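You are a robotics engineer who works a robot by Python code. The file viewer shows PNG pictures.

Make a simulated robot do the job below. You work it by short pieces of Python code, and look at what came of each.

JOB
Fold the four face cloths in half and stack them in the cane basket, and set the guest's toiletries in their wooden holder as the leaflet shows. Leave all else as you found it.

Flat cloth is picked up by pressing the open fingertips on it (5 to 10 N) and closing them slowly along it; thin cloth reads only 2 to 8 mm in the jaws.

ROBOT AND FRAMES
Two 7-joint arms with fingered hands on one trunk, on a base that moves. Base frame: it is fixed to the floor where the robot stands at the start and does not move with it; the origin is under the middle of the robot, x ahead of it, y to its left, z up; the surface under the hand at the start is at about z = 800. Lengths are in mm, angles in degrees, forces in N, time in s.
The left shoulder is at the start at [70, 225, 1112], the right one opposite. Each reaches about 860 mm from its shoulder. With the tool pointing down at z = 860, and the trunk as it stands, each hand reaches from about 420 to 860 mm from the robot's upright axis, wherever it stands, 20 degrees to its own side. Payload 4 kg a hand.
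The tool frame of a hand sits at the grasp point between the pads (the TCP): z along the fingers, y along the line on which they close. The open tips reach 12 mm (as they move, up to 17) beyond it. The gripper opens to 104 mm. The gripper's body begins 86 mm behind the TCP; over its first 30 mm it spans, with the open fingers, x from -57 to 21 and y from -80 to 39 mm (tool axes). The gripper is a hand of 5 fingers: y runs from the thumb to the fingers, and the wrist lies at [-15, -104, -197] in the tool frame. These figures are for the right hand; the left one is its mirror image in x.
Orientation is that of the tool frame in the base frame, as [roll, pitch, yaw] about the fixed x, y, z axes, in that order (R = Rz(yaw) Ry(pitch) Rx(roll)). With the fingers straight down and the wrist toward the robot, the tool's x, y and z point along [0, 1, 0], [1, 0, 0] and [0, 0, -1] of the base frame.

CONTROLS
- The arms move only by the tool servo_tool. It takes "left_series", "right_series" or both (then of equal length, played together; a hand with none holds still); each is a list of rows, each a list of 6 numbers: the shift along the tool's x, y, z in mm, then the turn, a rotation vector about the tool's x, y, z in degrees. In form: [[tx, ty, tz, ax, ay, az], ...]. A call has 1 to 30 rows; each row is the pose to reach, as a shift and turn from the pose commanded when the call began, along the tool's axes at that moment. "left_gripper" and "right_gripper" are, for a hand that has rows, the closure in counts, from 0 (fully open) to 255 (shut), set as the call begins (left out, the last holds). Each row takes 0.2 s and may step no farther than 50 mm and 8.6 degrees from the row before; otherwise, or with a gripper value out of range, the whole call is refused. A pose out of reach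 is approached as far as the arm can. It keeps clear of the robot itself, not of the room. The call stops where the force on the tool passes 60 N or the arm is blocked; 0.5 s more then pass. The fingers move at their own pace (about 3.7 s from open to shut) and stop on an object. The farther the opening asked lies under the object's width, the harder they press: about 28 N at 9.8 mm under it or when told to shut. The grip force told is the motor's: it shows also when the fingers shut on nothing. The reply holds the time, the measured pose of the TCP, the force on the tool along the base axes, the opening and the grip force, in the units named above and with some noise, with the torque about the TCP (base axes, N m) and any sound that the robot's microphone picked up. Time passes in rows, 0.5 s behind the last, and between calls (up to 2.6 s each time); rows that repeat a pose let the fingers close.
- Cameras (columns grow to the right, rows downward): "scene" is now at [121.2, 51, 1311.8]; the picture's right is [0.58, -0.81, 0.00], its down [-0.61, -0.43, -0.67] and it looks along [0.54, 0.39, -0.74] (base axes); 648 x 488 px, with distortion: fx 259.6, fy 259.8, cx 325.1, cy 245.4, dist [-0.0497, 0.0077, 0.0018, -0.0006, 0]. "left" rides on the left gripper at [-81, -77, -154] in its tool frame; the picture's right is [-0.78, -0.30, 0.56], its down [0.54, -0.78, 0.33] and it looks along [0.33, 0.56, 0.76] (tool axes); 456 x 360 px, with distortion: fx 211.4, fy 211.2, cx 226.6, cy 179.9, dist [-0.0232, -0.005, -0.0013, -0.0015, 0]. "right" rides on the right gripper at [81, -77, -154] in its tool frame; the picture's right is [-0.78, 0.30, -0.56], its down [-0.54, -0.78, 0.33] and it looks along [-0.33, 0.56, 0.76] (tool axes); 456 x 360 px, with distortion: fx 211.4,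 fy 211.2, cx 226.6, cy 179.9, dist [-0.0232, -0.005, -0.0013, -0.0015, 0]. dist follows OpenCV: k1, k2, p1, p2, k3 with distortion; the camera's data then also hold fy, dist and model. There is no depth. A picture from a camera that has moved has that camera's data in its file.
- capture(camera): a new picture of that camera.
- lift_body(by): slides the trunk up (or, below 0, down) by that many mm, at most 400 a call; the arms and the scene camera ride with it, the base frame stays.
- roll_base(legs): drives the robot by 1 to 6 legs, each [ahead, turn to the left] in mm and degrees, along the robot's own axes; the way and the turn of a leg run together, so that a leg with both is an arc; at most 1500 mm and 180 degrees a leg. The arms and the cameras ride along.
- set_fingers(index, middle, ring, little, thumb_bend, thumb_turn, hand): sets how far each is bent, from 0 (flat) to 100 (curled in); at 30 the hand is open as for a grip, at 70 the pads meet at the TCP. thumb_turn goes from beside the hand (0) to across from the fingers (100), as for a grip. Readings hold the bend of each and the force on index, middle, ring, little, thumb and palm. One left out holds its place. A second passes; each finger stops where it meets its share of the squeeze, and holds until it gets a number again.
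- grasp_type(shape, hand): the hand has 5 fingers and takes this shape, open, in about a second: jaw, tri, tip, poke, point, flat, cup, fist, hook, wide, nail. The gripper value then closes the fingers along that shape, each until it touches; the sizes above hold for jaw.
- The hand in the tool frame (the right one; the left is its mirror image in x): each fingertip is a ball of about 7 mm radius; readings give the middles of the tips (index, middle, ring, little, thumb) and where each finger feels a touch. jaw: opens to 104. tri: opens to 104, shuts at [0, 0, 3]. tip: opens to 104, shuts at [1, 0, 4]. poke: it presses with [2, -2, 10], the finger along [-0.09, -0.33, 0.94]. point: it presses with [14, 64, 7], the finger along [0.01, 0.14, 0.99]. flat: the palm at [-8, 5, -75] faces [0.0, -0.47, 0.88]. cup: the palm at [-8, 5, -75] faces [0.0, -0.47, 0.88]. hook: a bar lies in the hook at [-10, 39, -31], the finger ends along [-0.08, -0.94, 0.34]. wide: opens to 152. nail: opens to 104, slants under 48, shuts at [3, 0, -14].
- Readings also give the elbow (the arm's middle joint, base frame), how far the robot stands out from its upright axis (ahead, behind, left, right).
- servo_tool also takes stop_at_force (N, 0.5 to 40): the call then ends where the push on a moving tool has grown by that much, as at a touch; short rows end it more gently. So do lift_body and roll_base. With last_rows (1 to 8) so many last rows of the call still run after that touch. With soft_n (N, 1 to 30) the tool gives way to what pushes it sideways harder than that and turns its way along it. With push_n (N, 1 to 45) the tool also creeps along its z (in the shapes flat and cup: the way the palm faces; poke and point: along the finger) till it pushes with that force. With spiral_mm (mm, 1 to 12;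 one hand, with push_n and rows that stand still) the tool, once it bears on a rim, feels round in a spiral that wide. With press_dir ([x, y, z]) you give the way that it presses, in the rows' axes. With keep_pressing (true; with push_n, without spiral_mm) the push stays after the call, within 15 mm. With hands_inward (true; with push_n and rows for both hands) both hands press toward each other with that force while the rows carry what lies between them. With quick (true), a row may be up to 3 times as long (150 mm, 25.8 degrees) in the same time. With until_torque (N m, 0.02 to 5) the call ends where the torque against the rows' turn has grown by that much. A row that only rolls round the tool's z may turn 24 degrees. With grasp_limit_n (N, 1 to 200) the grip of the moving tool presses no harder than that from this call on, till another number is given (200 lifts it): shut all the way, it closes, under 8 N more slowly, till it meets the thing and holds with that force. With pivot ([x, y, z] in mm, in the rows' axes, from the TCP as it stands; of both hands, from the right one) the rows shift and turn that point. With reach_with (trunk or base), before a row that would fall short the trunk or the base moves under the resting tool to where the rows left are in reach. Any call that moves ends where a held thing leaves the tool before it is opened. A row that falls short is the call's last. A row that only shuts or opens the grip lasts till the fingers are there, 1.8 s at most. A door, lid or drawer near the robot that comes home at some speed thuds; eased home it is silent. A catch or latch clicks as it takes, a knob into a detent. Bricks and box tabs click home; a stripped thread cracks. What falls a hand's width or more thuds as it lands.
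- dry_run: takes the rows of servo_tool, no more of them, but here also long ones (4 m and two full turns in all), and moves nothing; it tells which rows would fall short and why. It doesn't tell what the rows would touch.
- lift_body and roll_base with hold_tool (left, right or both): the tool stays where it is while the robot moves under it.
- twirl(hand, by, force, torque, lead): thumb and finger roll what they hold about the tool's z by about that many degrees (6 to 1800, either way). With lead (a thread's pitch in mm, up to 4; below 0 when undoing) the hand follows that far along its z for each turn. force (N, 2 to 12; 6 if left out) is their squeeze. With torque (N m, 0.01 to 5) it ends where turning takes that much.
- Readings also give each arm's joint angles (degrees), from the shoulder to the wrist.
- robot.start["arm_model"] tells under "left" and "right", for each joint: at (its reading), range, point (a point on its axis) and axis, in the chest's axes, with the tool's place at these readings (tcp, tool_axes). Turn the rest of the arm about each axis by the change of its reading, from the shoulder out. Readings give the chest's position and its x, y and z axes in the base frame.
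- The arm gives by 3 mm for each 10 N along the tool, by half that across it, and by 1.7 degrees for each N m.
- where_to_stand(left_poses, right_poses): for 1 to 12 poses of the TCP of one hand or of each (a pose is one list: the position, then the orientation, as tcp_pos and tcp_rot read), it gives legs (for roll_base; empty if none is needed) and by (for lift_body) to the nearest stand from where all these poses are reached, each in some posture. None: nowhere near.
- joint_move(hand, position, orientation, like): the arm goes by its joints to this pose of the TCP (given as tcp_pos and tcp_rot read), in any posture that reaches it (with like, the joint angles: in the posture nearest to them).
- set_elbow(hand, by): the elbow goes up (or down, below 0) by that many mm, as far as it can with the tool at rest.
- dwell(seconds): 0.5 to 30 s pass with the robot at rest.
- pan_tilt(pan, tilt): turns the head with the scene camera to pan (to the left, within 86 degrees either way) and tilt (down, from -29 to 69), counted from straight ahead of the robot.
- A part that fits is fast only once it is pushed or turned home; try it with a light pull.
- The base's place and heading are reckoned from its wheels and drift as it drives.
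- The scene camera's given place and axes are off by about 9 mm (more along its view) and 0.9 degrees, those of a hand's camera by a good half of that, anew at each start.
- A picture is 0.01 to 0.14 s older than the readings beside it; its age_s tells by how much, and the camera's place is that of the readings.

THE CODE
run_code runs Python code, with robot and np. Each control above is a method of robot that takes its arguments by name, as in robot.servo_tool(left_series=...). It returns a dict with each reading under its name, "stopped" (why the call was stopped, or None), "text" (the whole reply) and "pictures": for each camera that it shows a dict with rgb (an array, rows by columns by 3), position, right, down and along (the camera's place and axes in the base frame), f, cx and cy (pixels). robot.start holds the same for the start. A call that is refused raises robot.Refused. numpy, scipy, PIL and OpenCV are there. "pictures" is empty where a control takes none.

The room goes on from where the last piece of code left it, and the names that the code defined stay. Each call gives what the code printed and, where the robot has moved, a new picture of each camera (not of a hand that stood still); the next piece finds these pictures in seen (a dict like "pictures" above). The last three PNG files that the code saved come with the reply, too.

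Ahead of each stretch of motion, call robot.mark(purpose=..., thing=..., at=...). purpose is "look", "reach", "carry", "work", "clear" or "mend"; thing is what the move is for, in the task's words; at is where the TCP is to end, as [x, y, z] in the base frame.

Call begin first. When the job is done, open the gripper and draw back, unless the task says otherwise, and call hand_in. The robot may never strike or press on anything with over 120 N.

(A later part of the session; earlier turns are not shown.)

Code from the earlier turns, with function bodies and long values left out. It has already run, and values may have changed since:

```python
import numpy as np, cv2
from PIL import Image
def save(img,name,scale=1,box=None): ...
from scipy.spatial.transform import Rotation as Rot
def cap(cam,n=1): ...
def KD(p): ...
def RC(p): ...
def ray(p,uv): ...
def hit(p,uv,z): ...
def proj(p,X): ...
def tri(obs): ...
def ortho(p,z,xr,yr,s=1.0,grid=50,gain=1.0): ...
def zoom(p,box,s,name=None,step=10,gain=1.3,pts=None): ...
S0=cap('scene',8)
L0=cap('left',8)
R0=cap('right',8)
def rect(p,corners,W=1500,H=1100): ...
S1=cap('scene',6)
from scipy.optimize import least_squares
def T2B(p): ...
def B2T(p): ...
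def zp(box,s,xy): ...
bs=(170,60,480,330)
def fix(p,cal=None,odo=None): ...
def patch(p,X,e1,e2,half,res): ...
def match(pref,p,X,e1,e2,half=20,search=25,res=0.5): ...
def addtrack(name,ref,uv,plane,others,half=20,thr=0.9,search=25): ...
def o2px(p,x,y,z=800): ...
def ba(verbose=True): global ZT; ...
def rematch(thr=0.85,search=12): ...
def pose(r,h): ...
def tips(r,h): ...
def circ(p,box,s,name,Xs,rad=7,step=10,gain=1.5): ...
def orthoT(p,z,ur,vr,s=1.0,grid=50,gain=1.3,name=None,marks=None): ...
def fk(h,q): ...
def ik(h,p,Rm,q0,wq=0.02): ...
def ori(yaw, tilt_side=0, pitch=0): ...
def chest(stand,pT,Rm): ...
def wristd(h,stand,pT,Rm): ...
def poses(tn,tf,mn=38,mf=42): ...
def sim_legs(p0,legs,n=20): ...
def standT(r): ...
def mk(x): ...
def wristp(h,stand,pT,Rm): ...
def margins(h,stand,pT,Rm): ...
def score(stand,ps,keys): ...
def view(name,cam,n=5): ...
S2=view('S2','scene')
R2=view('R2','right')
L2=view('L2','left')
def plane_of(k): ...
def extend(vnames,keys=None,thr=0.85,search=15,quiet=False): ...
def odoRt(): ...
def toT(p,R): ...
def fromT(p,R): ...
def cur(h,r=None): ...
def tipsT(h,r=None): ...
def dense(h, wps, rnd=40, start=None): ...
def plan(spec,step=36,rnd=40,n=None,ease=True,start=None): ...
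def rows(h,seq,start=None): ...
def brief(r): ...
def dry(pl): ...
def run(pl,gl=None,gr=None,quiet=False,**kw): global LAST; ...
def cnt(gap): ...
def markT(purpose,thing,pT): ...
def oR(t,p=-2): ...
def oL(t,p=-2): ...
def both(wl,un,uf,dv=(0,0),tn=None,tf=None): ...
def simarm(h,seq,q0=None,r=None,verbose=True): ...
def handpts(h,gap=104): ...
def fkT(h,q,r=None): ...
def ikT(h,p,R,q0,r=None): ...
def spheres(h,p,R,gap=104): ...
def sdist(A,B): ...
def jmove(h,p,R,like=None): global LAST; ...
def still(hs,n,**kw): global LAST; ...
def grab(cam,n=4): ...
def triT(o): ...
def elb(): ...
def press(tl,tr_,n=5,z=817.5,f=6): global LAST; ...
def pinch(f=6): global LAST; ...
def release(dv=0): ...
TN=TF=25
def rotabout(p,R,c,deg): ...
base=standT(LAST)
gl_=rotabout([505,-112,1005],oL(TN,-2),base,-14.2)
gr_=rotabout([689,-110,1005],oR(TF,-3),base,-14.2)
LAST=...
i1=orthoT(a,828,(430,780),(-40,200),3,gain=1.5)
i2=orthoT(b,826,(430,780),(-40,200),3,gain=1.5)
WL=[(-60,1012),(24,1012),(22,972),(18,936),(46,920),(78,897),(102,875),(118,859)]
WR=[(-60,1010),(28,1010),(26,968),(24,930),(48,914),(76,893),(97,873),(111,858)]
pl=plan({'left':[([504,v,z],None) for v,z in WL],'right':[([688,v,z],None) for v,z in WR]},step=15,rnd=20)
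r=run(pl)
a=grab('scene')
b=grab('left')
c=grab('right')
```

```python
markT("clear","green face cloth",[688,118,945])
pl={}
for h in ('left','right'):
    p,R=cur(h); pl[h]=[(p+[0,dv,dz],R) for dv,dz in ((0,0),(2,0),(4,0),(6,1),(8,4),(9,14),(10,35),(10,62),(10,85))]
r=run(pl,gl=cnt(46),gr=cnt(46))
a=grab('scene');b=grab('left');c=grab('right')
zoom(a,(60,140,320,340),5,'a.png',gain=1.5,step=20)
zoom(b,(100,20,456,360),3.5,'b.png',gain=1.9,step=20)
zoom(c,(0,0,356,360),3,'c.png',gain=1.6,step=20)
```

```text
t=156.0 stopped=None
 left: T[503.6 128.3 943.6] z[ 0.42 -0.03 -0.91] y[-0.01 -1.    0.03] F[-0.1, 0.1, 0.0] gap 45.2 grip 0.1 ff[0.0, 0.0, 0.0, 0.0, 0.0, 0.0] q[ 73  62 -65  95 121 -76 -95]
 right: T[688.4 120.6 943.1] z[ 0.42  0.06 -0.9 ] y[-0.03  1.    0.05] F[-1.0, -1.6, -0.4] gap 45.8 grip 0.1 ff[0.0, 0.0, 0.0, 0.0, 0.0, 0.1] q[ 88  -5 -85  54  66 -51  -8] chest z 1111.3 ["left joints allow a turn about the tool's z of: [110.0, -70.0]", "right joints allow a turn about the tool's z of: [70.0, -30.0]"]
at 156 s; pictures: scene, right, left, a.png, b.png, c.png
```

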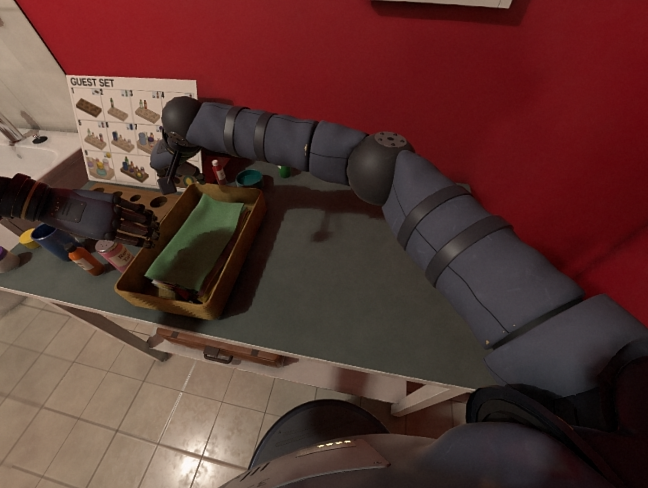

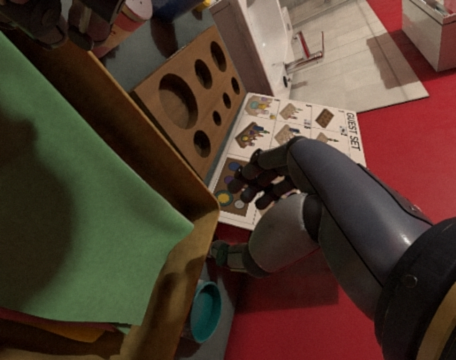

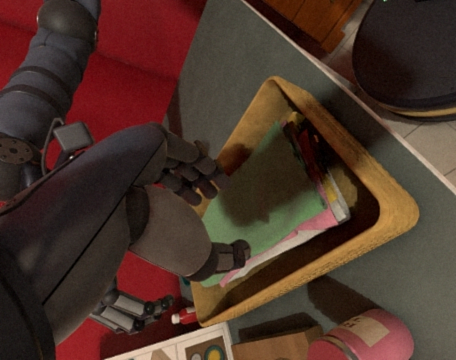

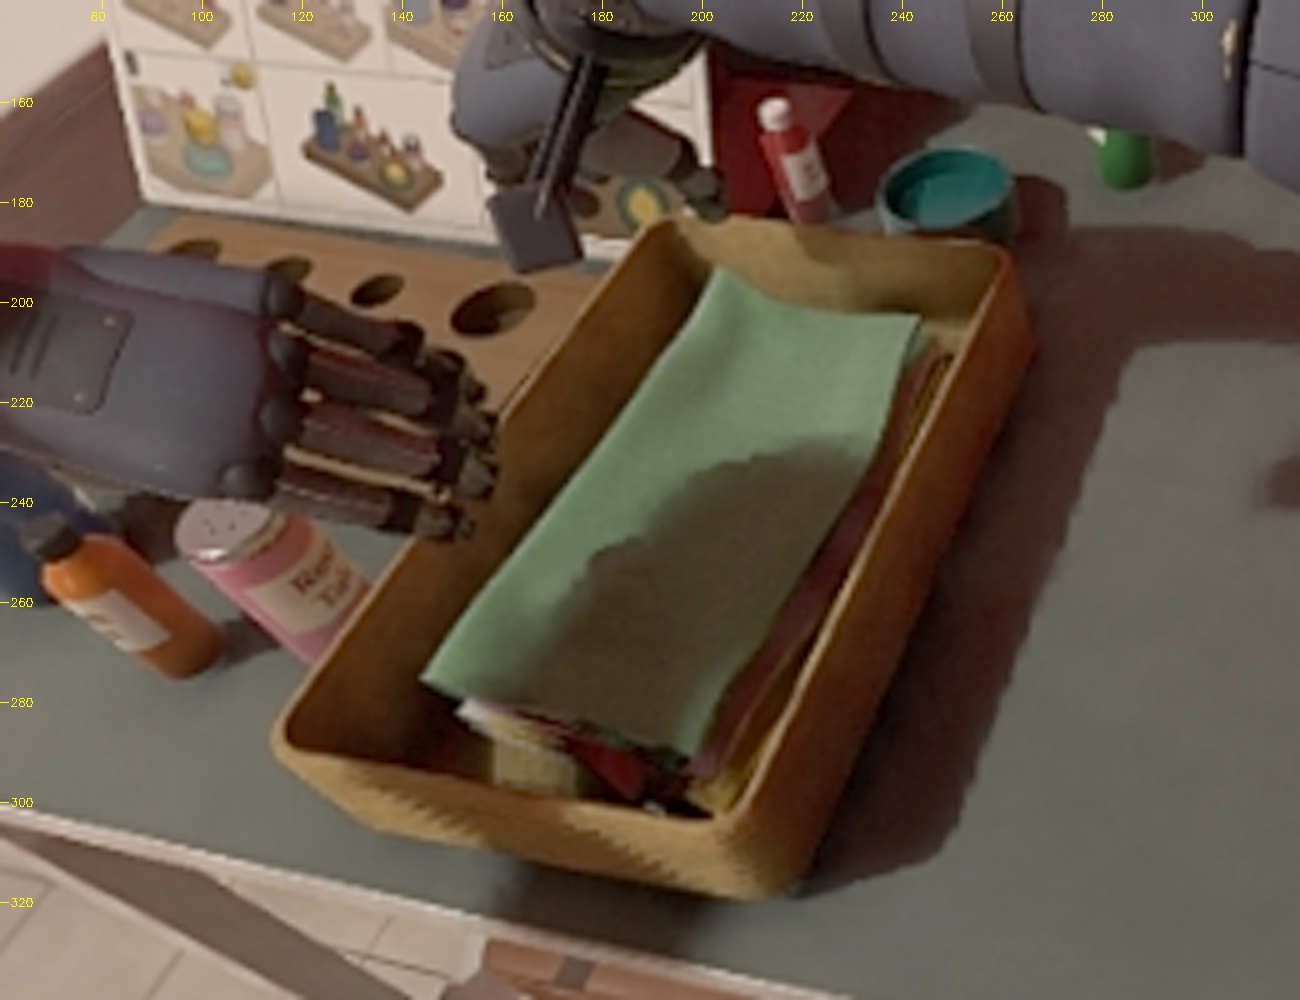

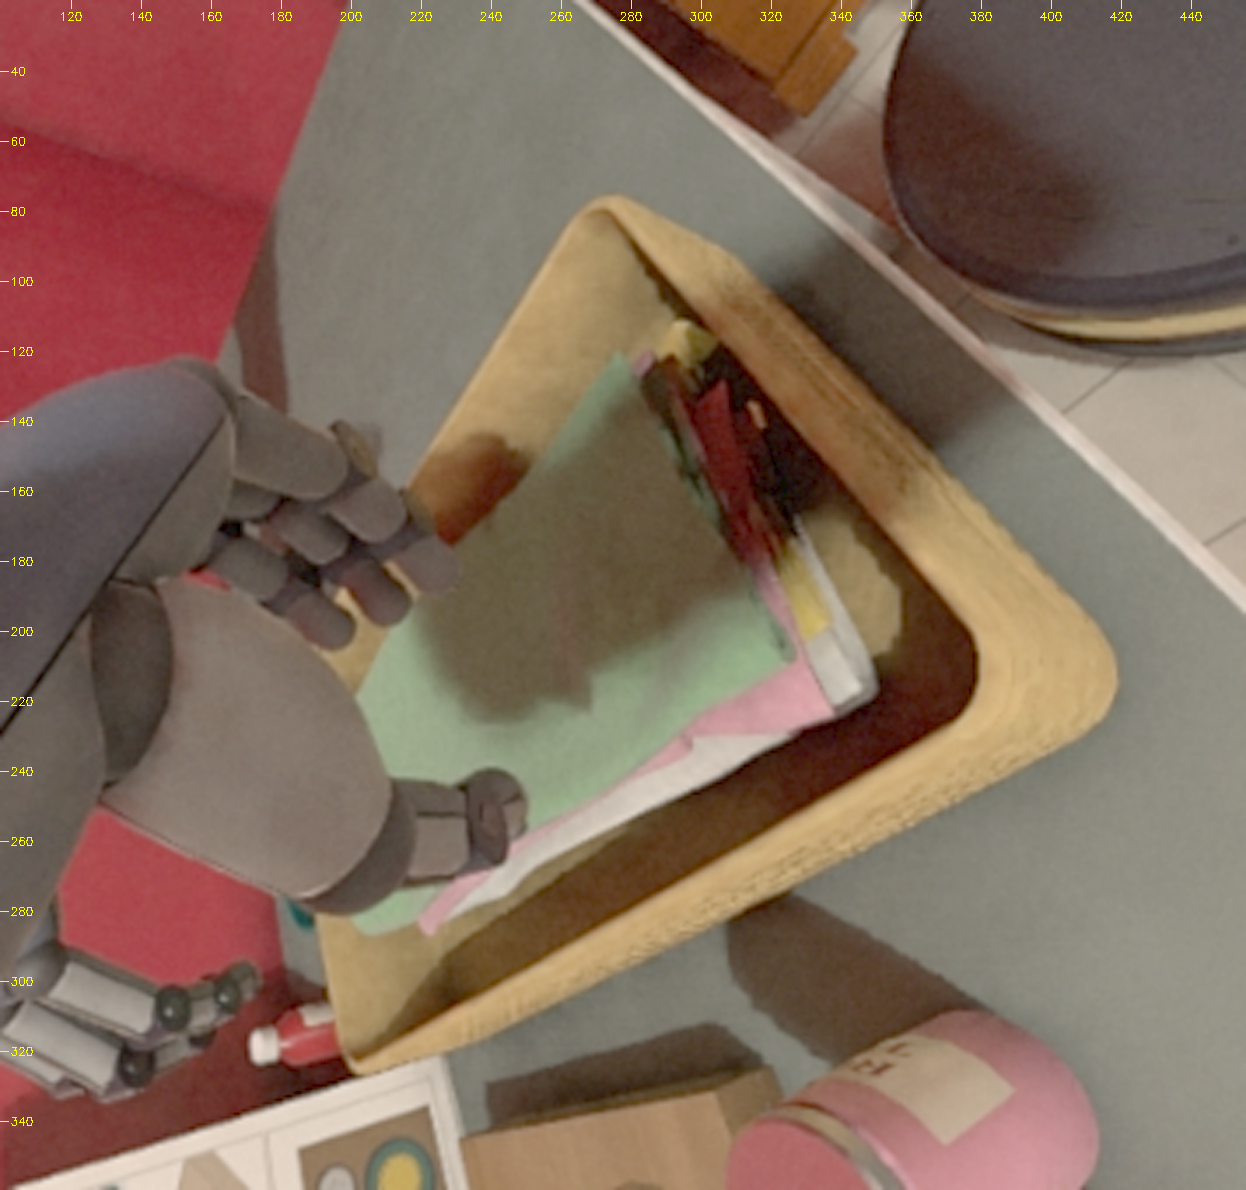

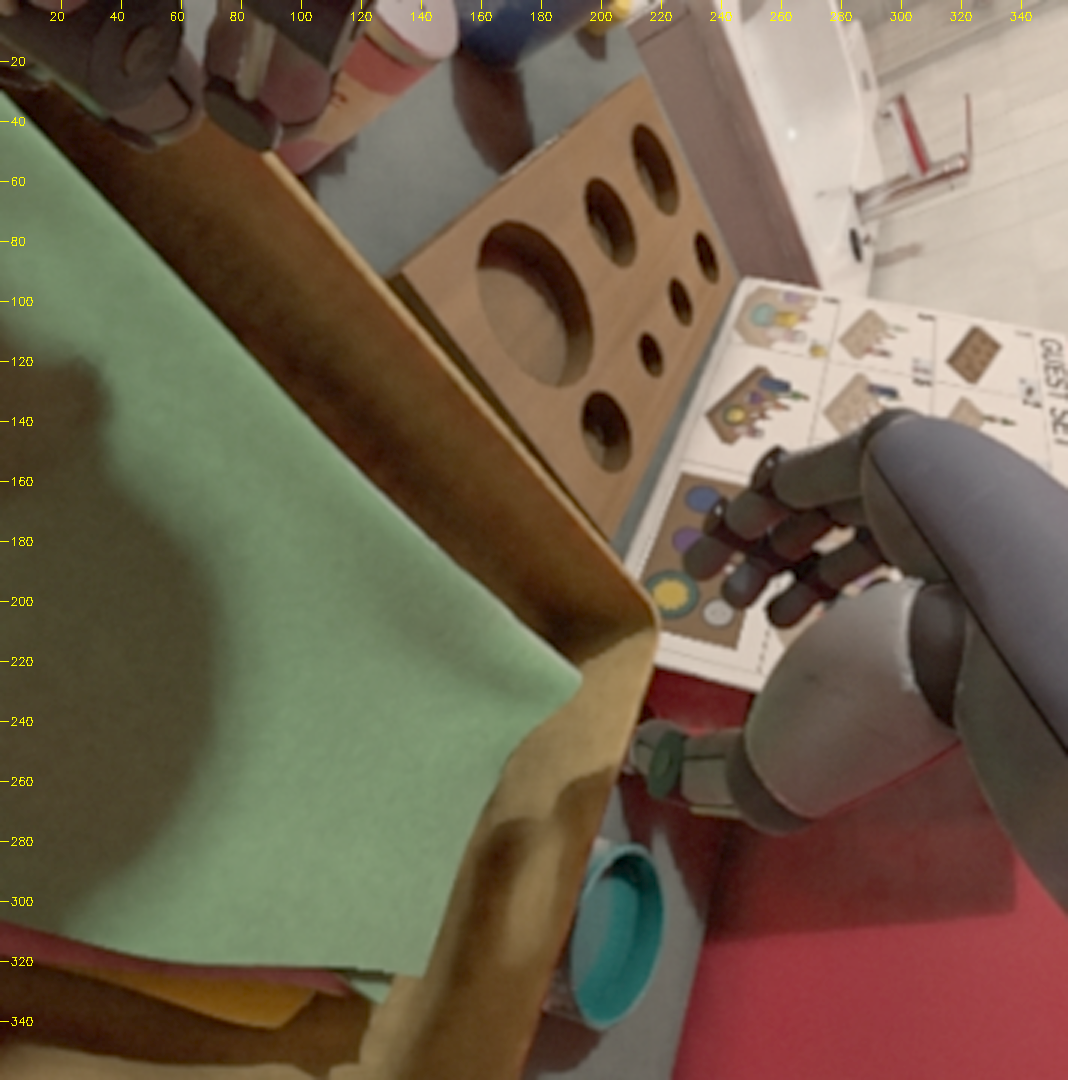

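```python
from scipy.ndimage import map_coordinates, gaussian_filter
def samp(p,uv):
    im=p.get('f32',p['rgb']).astype(np.float32)
    return np.stack([map_coordinates(im[...,k],[uv[...,1],uv[...,0]],order=1,mode='nearest') for k in range(3)],-1)
def edge_search(p,uv,nrm,rng=2.5):
    ts=np.arange(-rng-1,rng+1.01,0.25)
    prof=np.sqrt(samp(p,uv[:,None,:]+ts[None,:,None]*nrm[:,None,:])+4)
    g=np.linalg.norm(prof[:,6:]-prof[:,:-6],axis=-1); tt=ts[3:-3]
    g=gaussian_filter(g,(0,1)); w=np.exp(-(tt/(rng*1.5))**2)
    i=(g*w).argmax(1); i=np.clip(i,1,len(tt)-2); k=np.arange(len(i))
    den=g[k,i-1]-2*g[k,i]+g[k,i+1]; off=np.where(den<-1e-6,0.5*(g[k,i-1]-g[k,i+1])/np.minimum(den,-1e-6),0).clip(-1,1)
    H,W=p['rgb'].shape[:2]; ins=(uv[:,0]>3)&(uv[:,0]<W-4)&(uv[:,1]>3)&(uv[:,1]<H-4)
    return tt[i]+off*0.25,g[k,i]*ins
def circle_pts(c,r,z,ang): return np.c_[c[0]+r*np.cos(ang),c[1]+r*np.sin(ang),np.full(len(ang),z)]
def contour(pf,prims):
    # prims: ('c',cu,cv,r,z,part) part: all/near/far ; ('s',cu,cv,r,z0,z1)
    cam=B2T(pf['position']); U=[];N=[]
    for pr in prims:
        c=np.array(pr[1:3]); r=pr[3]; d=cam[:2]-c; a0=np.arctan2(d[1],d[0]); be=np.arccos(min(0.999,r/max(np.linalg.norm(d),r+1e-3)))
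        if pr[0]=='c':
            ang={'all':np.linspace(0,2*np.pi,48,endpoint=False),'near':a0+np.linspace(-be,be,24)*0.85,'far':a0+np.pi+np.linspace(-1,1,24)*(np.pi-be)*0.85}[pr[5]]
            q=proj(pf,T2B(circle_pts(c,r,pr[4],ang))); t=proj(pf,T2B(circle_pts(c,r,pr[4],ang+0.01)))-q
        else:
            zs=np.linspace(pr[4],pr[5],14); X=np.concatenate([np.c_[np.full(14,c[0]+r*np.cos(a)),np.full(14,c[1]+r*np.sin(a)),zs] for a in (a0-be,a0+be)])
            q=proj(pf,T2B(X)); t=proj(pf,T2B(X+[0,0,.2]))-q
        t/=np.linalg.norm(t,axis=1,keepdims=True)+1e-12; U.append(q);N.append(np.c_[-t[:,1],t[:,0]])
    return np.concatenate(U),np.concatenate(N)
def fitmodel(model,x0,views,prior=None,iters=(3,2.5,2,1.5,1.5),gmin=0.5):
    x=np.array(x0,float); x00=x.copy(); pfs=[fix(v) for v in views]; prior=np.full(len(x),20.) if prior is None else np.array(prior,float)
    for rng in iters:
        tg=[]
        for v,pf in zip(views,pfs):
            uv,n=contour(pf,model(x)); t,g=edge_search(v,uv,n,rng); tg.append((uv+t[:,None]*n,n,np.clip(g/2,0,1)*(g>gmin)))
        def f(y): return np.concatenate([(((contour(pf,model(y))[0]-T_)*n).sum(1)*w) for pf,(T_,n,w) in zip(pfs,tg)]+[(y-x00)/prior*0.5])
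        s=least_squares(f,x,loss='cauchy',f_scale=0.5); x=s.x
    return x,np.median(np.abs(s.fun))
def show(model,x,views,name=None,size=300,pad=8):
    ims=[]
    for v in views:
        uv,_=contour(fix(v),model(x)); c=(uv.min(0)+uv.max(0))/2; h=(uv.max(0)-uv.min(0)).max()/2+pad; s=size/(2*h)
        M=np.array([[s,0,size/2-c[0]*s],[0,s,size/2-c[1]*s]]); im=cv2.warpAffine(v['rgb'],M,(size,size),flags=cv2.INTER_CUBIC)
        im=np.clip(255*(im/255.)**(1/1.5),0,255).astype(np.uint8)
        for q in uv: cv2.circle(im,(int(round(q[0]*s+M[0,2])),int(round(q[1]*s+M[1,2]))),1,(0,255,0),-1)
        ims.append(im)
    im=np.hstack(ims)
    if name: Image.fromarray(im).save(name)
    return im
R3=c; L3=b; S3=a
HO={'green':(713,490,19),'orange':(711,421,17),'red':(709,354,14),'talc':(708,276,23),'cup':(642,479,31),'jar':(639,390,26),'dish':(636,291,40)}
holes=lambda x:[('c',x[1+3*i],x[2+3*i],x[3+3*i],x[0],'all') for i in range(7)]
xh,e=fitmodel(holes,np.r_[832,np.ravel(list(HO.values()))],[S0,S1,S2,L0,L2,R2]); print(xh[0].round(1),e); 
for i,k in enumerate(HO): HO[k]=xh[1+3*i:4+3*i]; print(k,HO[k].round(1))
ZH=xh[0]
Image.fromarray(np.vstack([show(holes,xh,[S0,L0,L2],size=520),show(holes,xh,[S2,R2,R3],size=520)])).save('a.png')
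```

```text
830.9 0.10214692160078329
green [715.6 492.3  19.4]
orange [713.1 422.1  16.4]
red [710.8 354.8  14. ]
talc [708.1 276.4  22.7]
cup [642.5 479.4  29.8]
jar [639.6 391.2  25.9]
dish [636.1 290.9  40.9]
at 156 s; pictures: a.png
```

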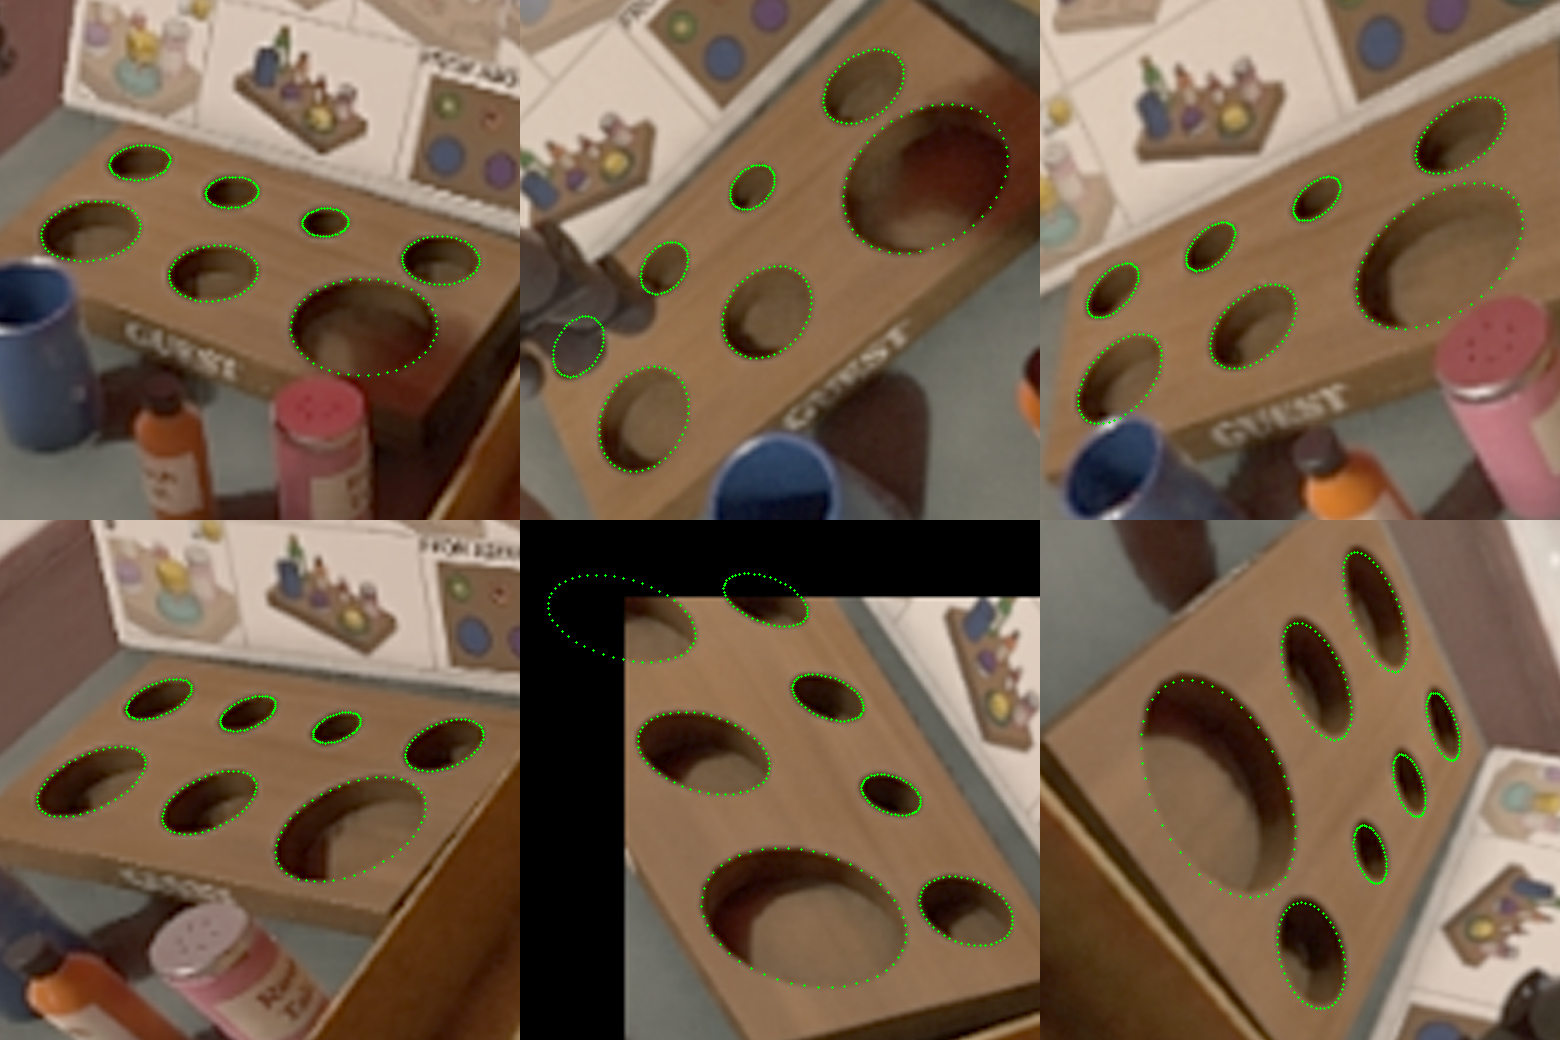

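```python
Z0=802.
def bottle(x): # cu,cv,r,zshoulder,rcap,ztop
    return [('s',x[0],x[1],x[2],Z0+6,x[3]-3),('c',x[0],x[1],x[2]-.7,Z0+.7,'near'),('c',x[0],x[1],x[4],x[5],'far'),('s',x[0],x[1],x[4],x[5]-10,x[5]-2)]
def can(x): # cu,cv,rbottom,rtop,ztop
    return [('s',x[0],x[1],(x[2]+x[3])/2,Z0+5,x[4]-4),('c',x[0],x[1],x[2],Z0+.5,'near'),('c',x[0],x[1],x[3],x[4],'far'),('c',x[0],x[1],x[3],x[4],'near')]
def top(o): return triT(o)[0]
init={'green':(bottle,[923,-24,16.5,910,9,938],[R0,S0,S2]),
'red':(bottle,[847,157,12,870,8,884],[R0,S0,R2,L0,S3]),
'orange':(bottle,np.r_[top([(S0,zp(bs,5,(549,828))),(L0,zp((60,0),4,(1035,695)))])[:2],14,872,8,892],[S0,L0,L2,S1,S2]),
'talc':(can,np.r_[top([(S0,zp(bs,5,(704,846))),(L0,zp((60,0),4,(1141,530)))])[:2],20,20,top([(S0,zp(bs,5,(704,846))),(L0,zp((60,0),4,(1141,530)))])[2]],[S0,L0,L2,S1]),
'cup':(can,np.r_[top([(S0,zp(bs,5,(414,736))),(L0,zp((60,0),4,(763,828)))])[:2],27,27,top([(S0,zp(bs,5,(414,736))),(L0,zp((60,0),4,(763,828)))])[2]],[S0,L0,L2,S2]),
'jar':(can,np.r_[top([(S0,zp(bs,5,(149,797))),(L0,zp((60,0),4,(640,1172)))])[:2],22,23,top([(S0,zp(bs,5,(149,797))),(L0,zp((60,0),4,(640,1172)))])[2]],[S0,L0,S2]),
'soap':(can,[510,555,24,24,827],[S0,L0,S2]),
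'dish':(can,[855,63,37,38,836],[R0,S0,R2,S2,S3])}
IT={};ims=[]
for k,(m,x0,vs) in init.items():
    if k=='soap':
        x0[:2]=B2T(hit(fix(S0),zp(bs,5,(273,742)),827))[:2]
    x,e=fitmodel(m,x0,vs,iters=(4,3,2.5,2,1.5),prior=[20,20,5,5,5,10][:len(x0)] if m is bottle else [20,20,5,5,10]); IT[k]=x
    print(k,np.round(x0,1),'->',x.round(1),round(e,2))
    im=show(m,x,(vs+vs)[:5],size=310); ims.append(im)
Image.fromarray(np.vstack(ims[:4])).save('a.png');Image.fromarray(np.vstack(ims[4:])).save('b.png')
```

```text
green [923.  -24.   16.5 910.    9.  938. ] -> [924.2 -25.5  18.8 910.    9.3 915.9] 0.27
red [847 157  12 870   8 884] -> [852.4 157.8  14.6 870.    8.7 878.6] 0.19
orange [486.7 318.   14.  872.    8.  892. ] -> [487.9 317.6  15.4 872.    7.8 889.4] 0.35
talc [514.9 251.4  20.   20.  890.2] -> [515.7 252.   22.9  22.  888.6] 0.17
cup [521.4 426.5  27.   27.  890. ] -> [521.8 427.3  28.1  25.1 890.4] 0.19
jar [453.  567.4  22.   23.  849.1] -> [455.4 567.6  24.4  26.4 848.5] 0.12
soap [537.9 558.   24.   24.  827. ] -> [534.3 555.6  22.8  25.7 827.9] 0.3
dish [855  63  37  38 836] -> [853.9  60.2  37.   38.  832.1] 0.28
at 156 s; pictures: a.png, b.png
```

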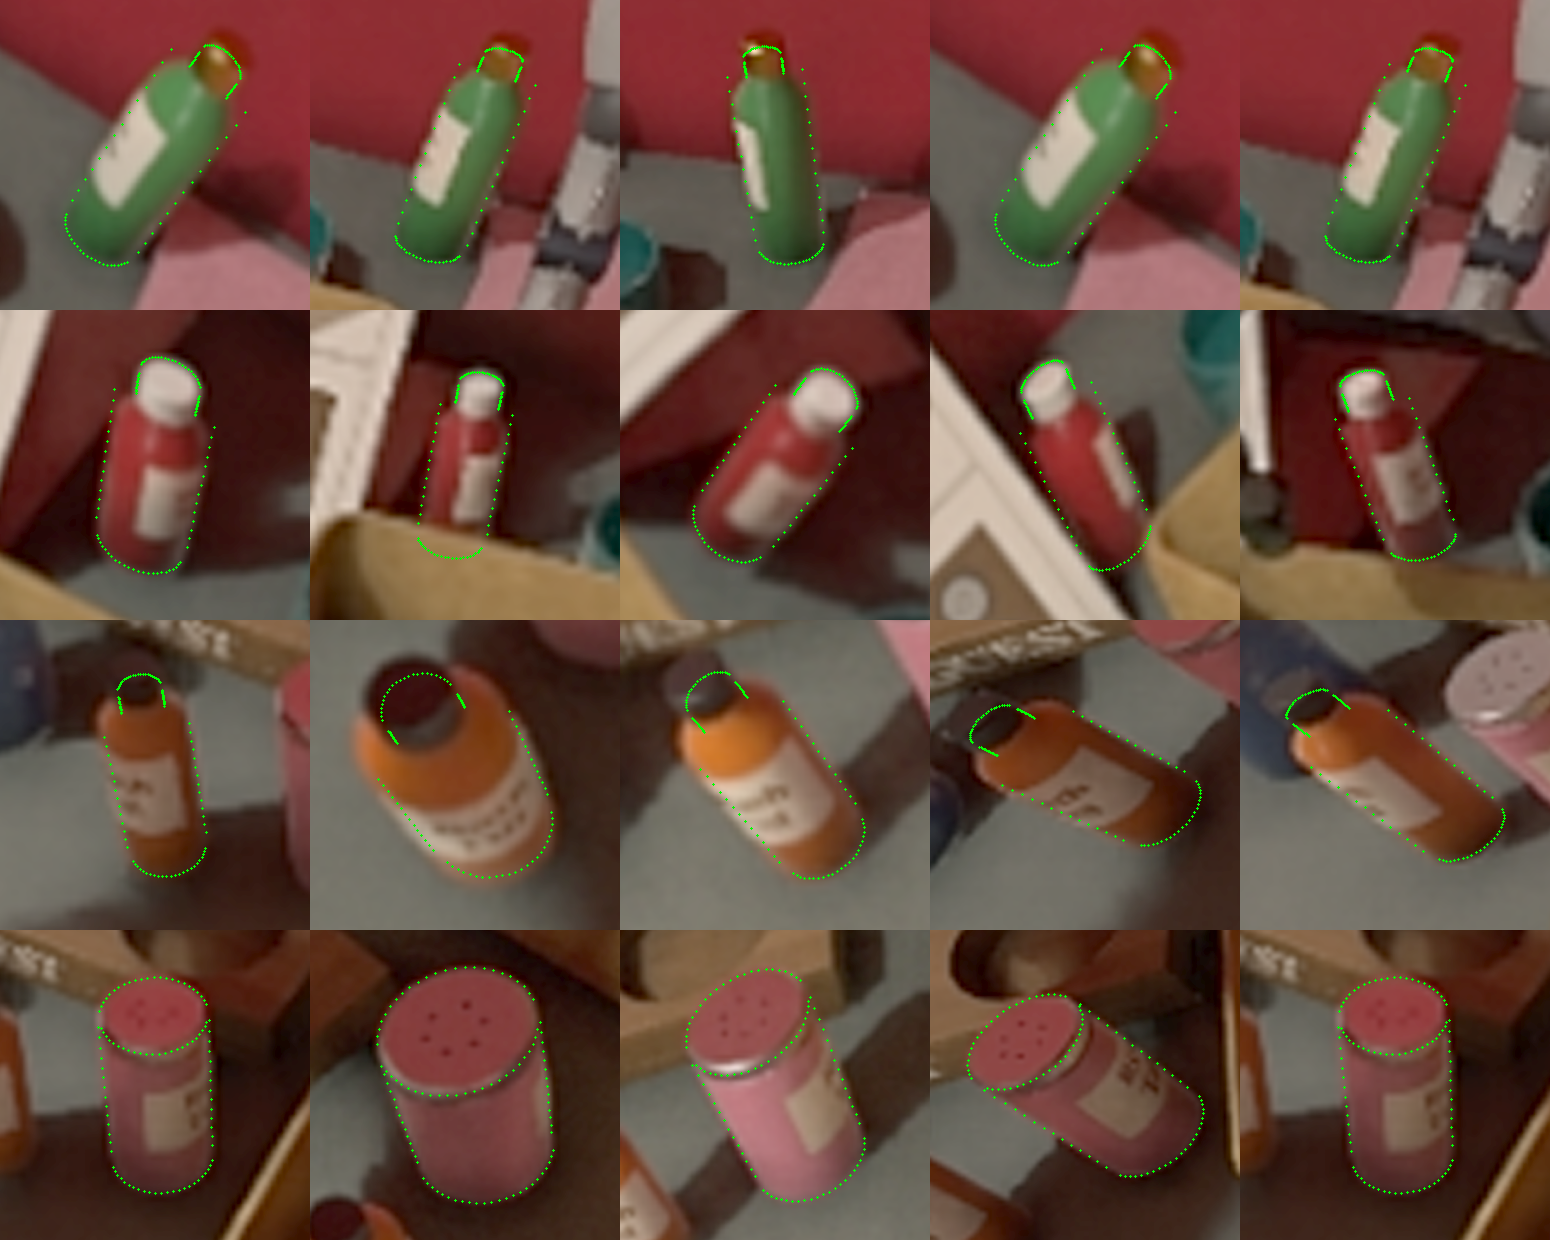

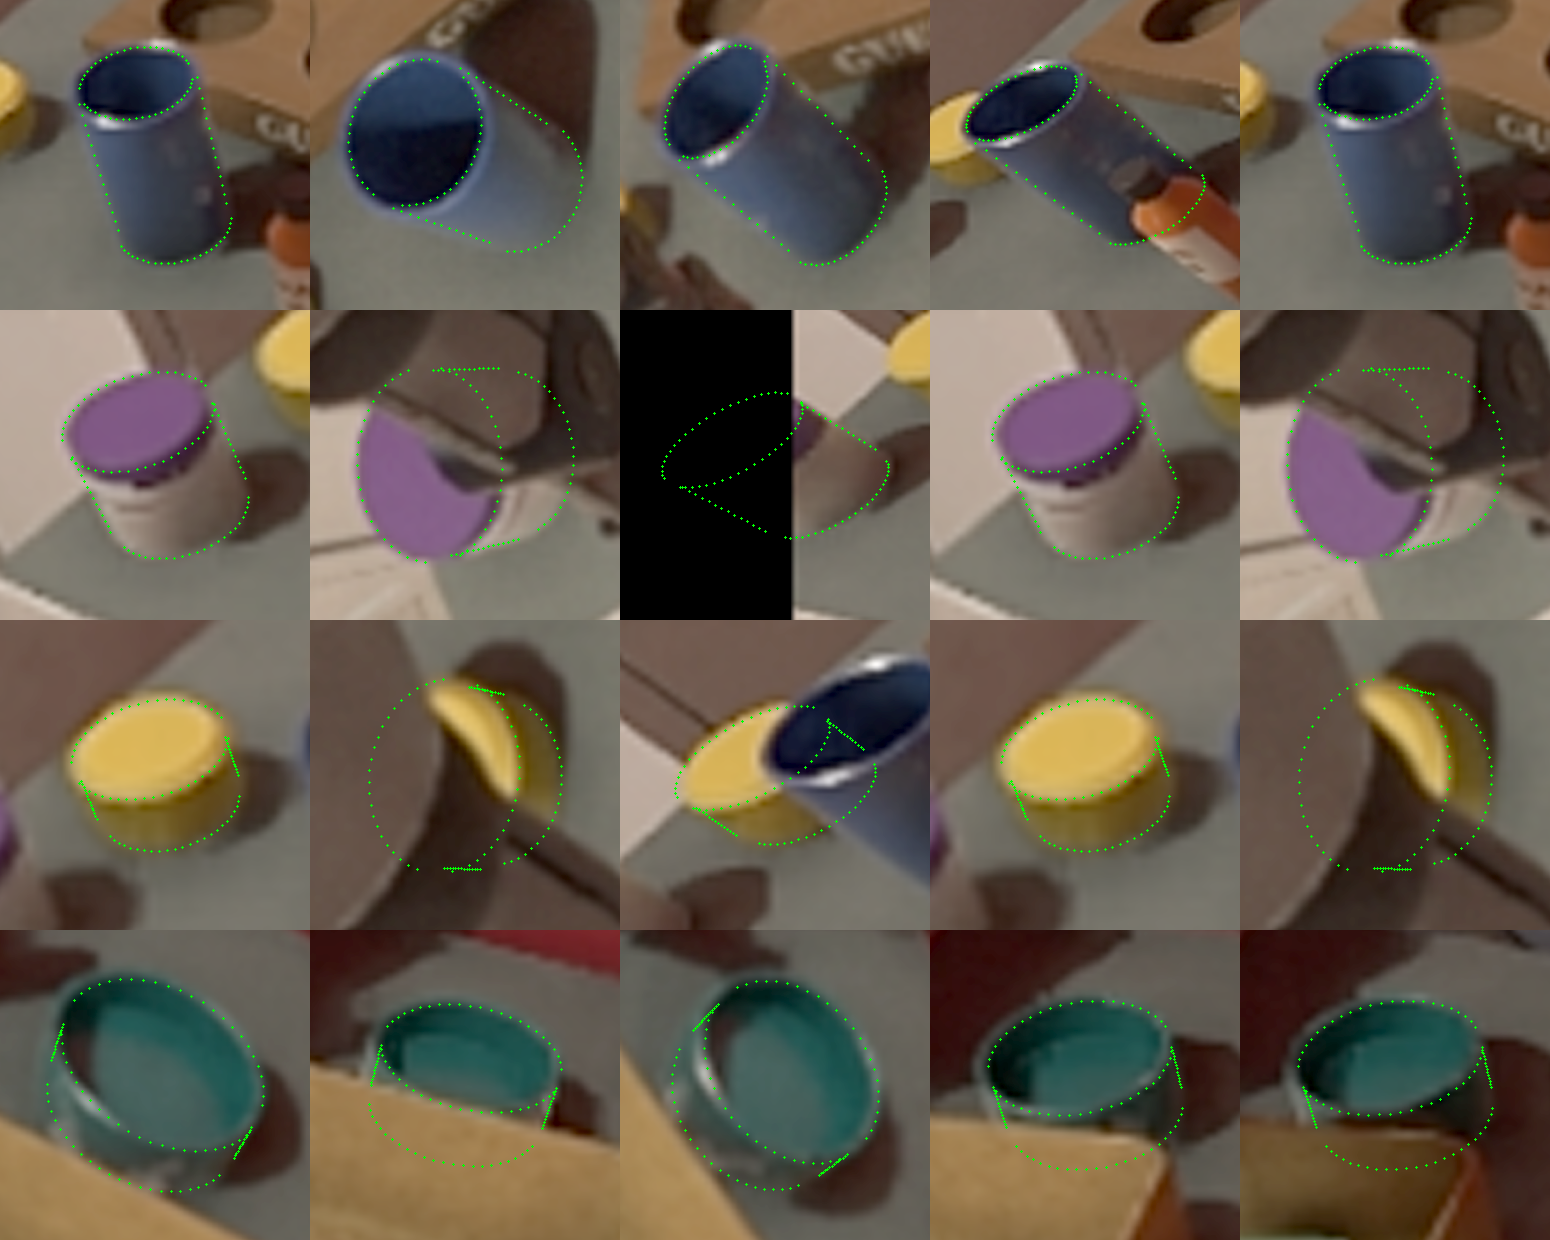

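```python
OB={'green':[924.2,-25.5,18.3,900,924],'orange':[487.9,317.6,15.3,880,897],'red':[852.4,157.8,13.3,863,879],'talc':[515.7,252,22,889,889],
'cup':[521.8,427.3,28.3,890,890],'jar':[455.4,567.6,25.5,848.5,848.5],'dish':[854,61,39.5,834,834],'soap':[534.3,555.6,25.3,829,829]}
seqR=[('green',0,30,885),('orange',45,20,868),('red',-20,0,853),('talc',55,0,872),('dish',20,108,829)]
seqL=[('cup',-90,-112,874),('jar',-100,-133,842),('soap',-90,-133,826)]
def trial(stand):
    for h,sq,q in (('right',seqR,[75,45,-70,90,65,-90,70]),('left',seqL,[65,60,-65,95,115,-76,-95])):
        q=np.array(q,float)
        for k,y0,y1,z in sq:
            hole=HO['dish' if k=='soap' else k]
            for nm,p,y in (('pick',[OB[k][0],OB[k][1],z],y0),('place',[hole[0],hole[1],z+6],y1),('above',[hole[0],hole[1],z+120],y1)):
                pc,Rc=chest(stand,p,ori(y)); q,e=ik(h,pc,Rc,q)
                el=Rot.from_euler('z',stand[2],degrees=True).apply(fk(h,q)[2][3])+[stand[0],stand[1],stand[3]]
                print(h,k,nm,q.round(),'err',round(e,1),'d',np.round(margins(h,stand,p,ori(y))),'elbow',el.round())
trial((122,235,12,1112))
orthoT(S0,0,(-200,1100),(-300,1500),0.7,grid=100,name='a.png')
```

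```text
right green pick [ 78.  44. -70.  54.  62. -60.  24.] err 0.0 d [588.  45.] elbow [ 523. -130. 1065.]
right green place [ 80.  -2. -79.  65.  48. -71.  51.] err 0.0 d [562.  -2.] elbow [ 548.  130. 1060.]
right green above [ 91.  -4. -73.  62.  55. -80.  46.] err 0.0 d [569.  -3.] elbow [ 549.  139. 1121.]
right orange pick [ 70.  29. -83. 135.  41. -87.  69.] err 0.0 d [281.  29.] elbow [ 543.  -49. 1014.]
right orange place [ 77.   8. -79.  80.  43. -79.  63.] err 0.0 d [516.   9.] elbow [ 557.   70. 1041.]
right orange above [ 87.   7. -72.  79.  51. -88.  59.] err 0.0 d [520.   9.] elbow [ 564.   79. 1100.]
right red pick [ 75.  30. -75.  73.  40. -82.  75.] err 0.0 d [538.  31.] elbow [ 548.  -57. 1039.]
right red place [ 74.  14. -79.  89.  38. -92.  82.] err 0.0 d [486.  15.] elbow [ 557.   35. 1027.]
right red above [  84.   13.  -72.   89.   46. -101.   77.] err 0.0 d [486.  15.] elbow [ 566.   44. 1086.]
right talc pick [ 70.  47. -79. 138.  51. -72.  48.] err 0.0 d [268.  48.] elbow [ 505. -149. 1034.]
right talc place [ 74.  27. -77. 102.  41. -93.  80.] err 0.0 d [436.  29.] elbow [ 551.  -42. 1035.]
right talc above [  85.   26.  -70.  100.   51. -102.   75.] err 0.0 d [441.  28.] elbow [ 562.  -31. 1092.]
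right dish pick [ 67.  48. -67.  75.  63. -55.  19.] err 0.0 d [532.  50.] elbow [ 498. -155. 1028.]
right dish place [ 63.  31. -65.  90.  93. -73. -47.] err 0.0 d [482.  35.] elbow [527. -69. 988.]
right dish above [ 74.  31. -60.  91. 100. -82. -39.] err 0.0 d [477.  35.] elbow [ 547.  -62. 1040.]
left cup pick [ 70.  48. -72. 110. 104. -70. -46.] err 0.0 d [400.  50.] elbow [ 312.  744. 1037.]
left cup place [ 77.  28. -71.  65. 111. -95. -87.] err 0.0 d [562.  30.] elbow [ 401.  667. 1049.]
left cup above [  87.   27.  -68.   63.  116. -104.  -80.] err 0.0 d [567.  29.] elbow [ 412.  662. 1104.]
left jar pick [ 66.  69. -74. 109. 116. -77. -78.] err 0.0 d [404.  70.] elbow [ 204.  791. 1062.]
left jar place [  79.   14.  -80.   57.  113.  -98. -101.] err 0.0 d [582.  14.] elbow [ 443.  595. 1051.]
left jar above [  88.   14.  -76.   58.  119. -106.  -94.] err 0.0 d [580.  15.] elbow [ 449.  596. 1107.]
left soap pick [ 70.  59. -79.  96. 114. -71. -72.] err 0.0 d [457.  59.] elbow [ 261.  772. 1052.]
left soap place [ 78.   2. -83.  53. 114. -91. -96.] err 0.0 d [591.   3.] elbow [ 462.  531. 1046.]
left soap above [ 88.   3. -79.  55. 119. -99. -88.] err 0.0 d [586.   4.] elbow [ 467.  536. 1104.]
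at 156 s; pictures: a.png
```

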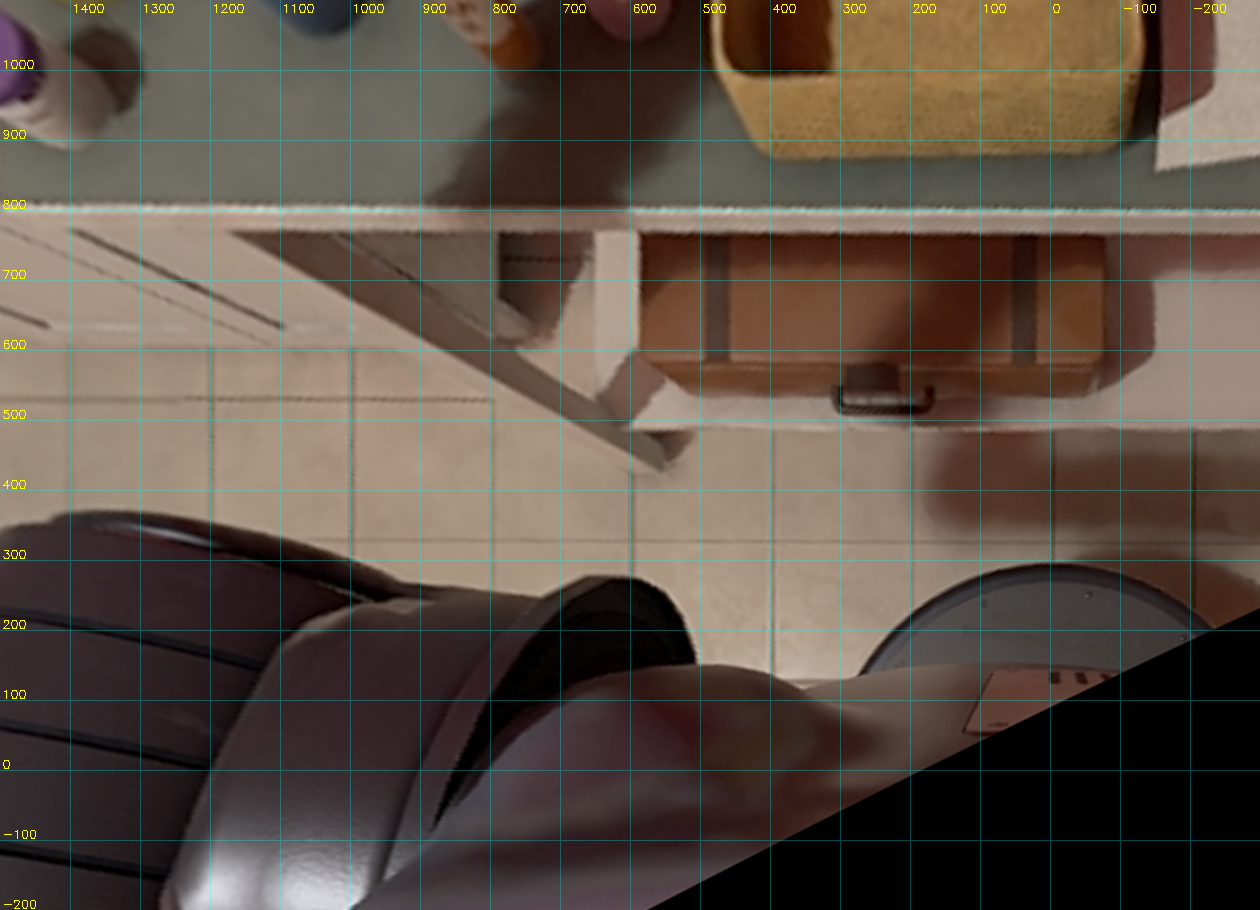

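```python
orthoT(L2,0,(-1200,700),(-500,2000),0.5,grid=200,name='a.png',gain=1.6)
zoom(L2,(0,0,456,360),3,'b.png',gain=1.7,step=20)
print('sink corner',triT([(S0,zp(bs,5,(100,625))),(L0,zp((60,0),4,(365,1115)))]))
```

```text
sink corner (array([568.7, 727.5, 841.4]), [array([-0.7, -0. ]), array([ 0.5, -1. ])])
at 156 s; pictures: a.png, b.png
```

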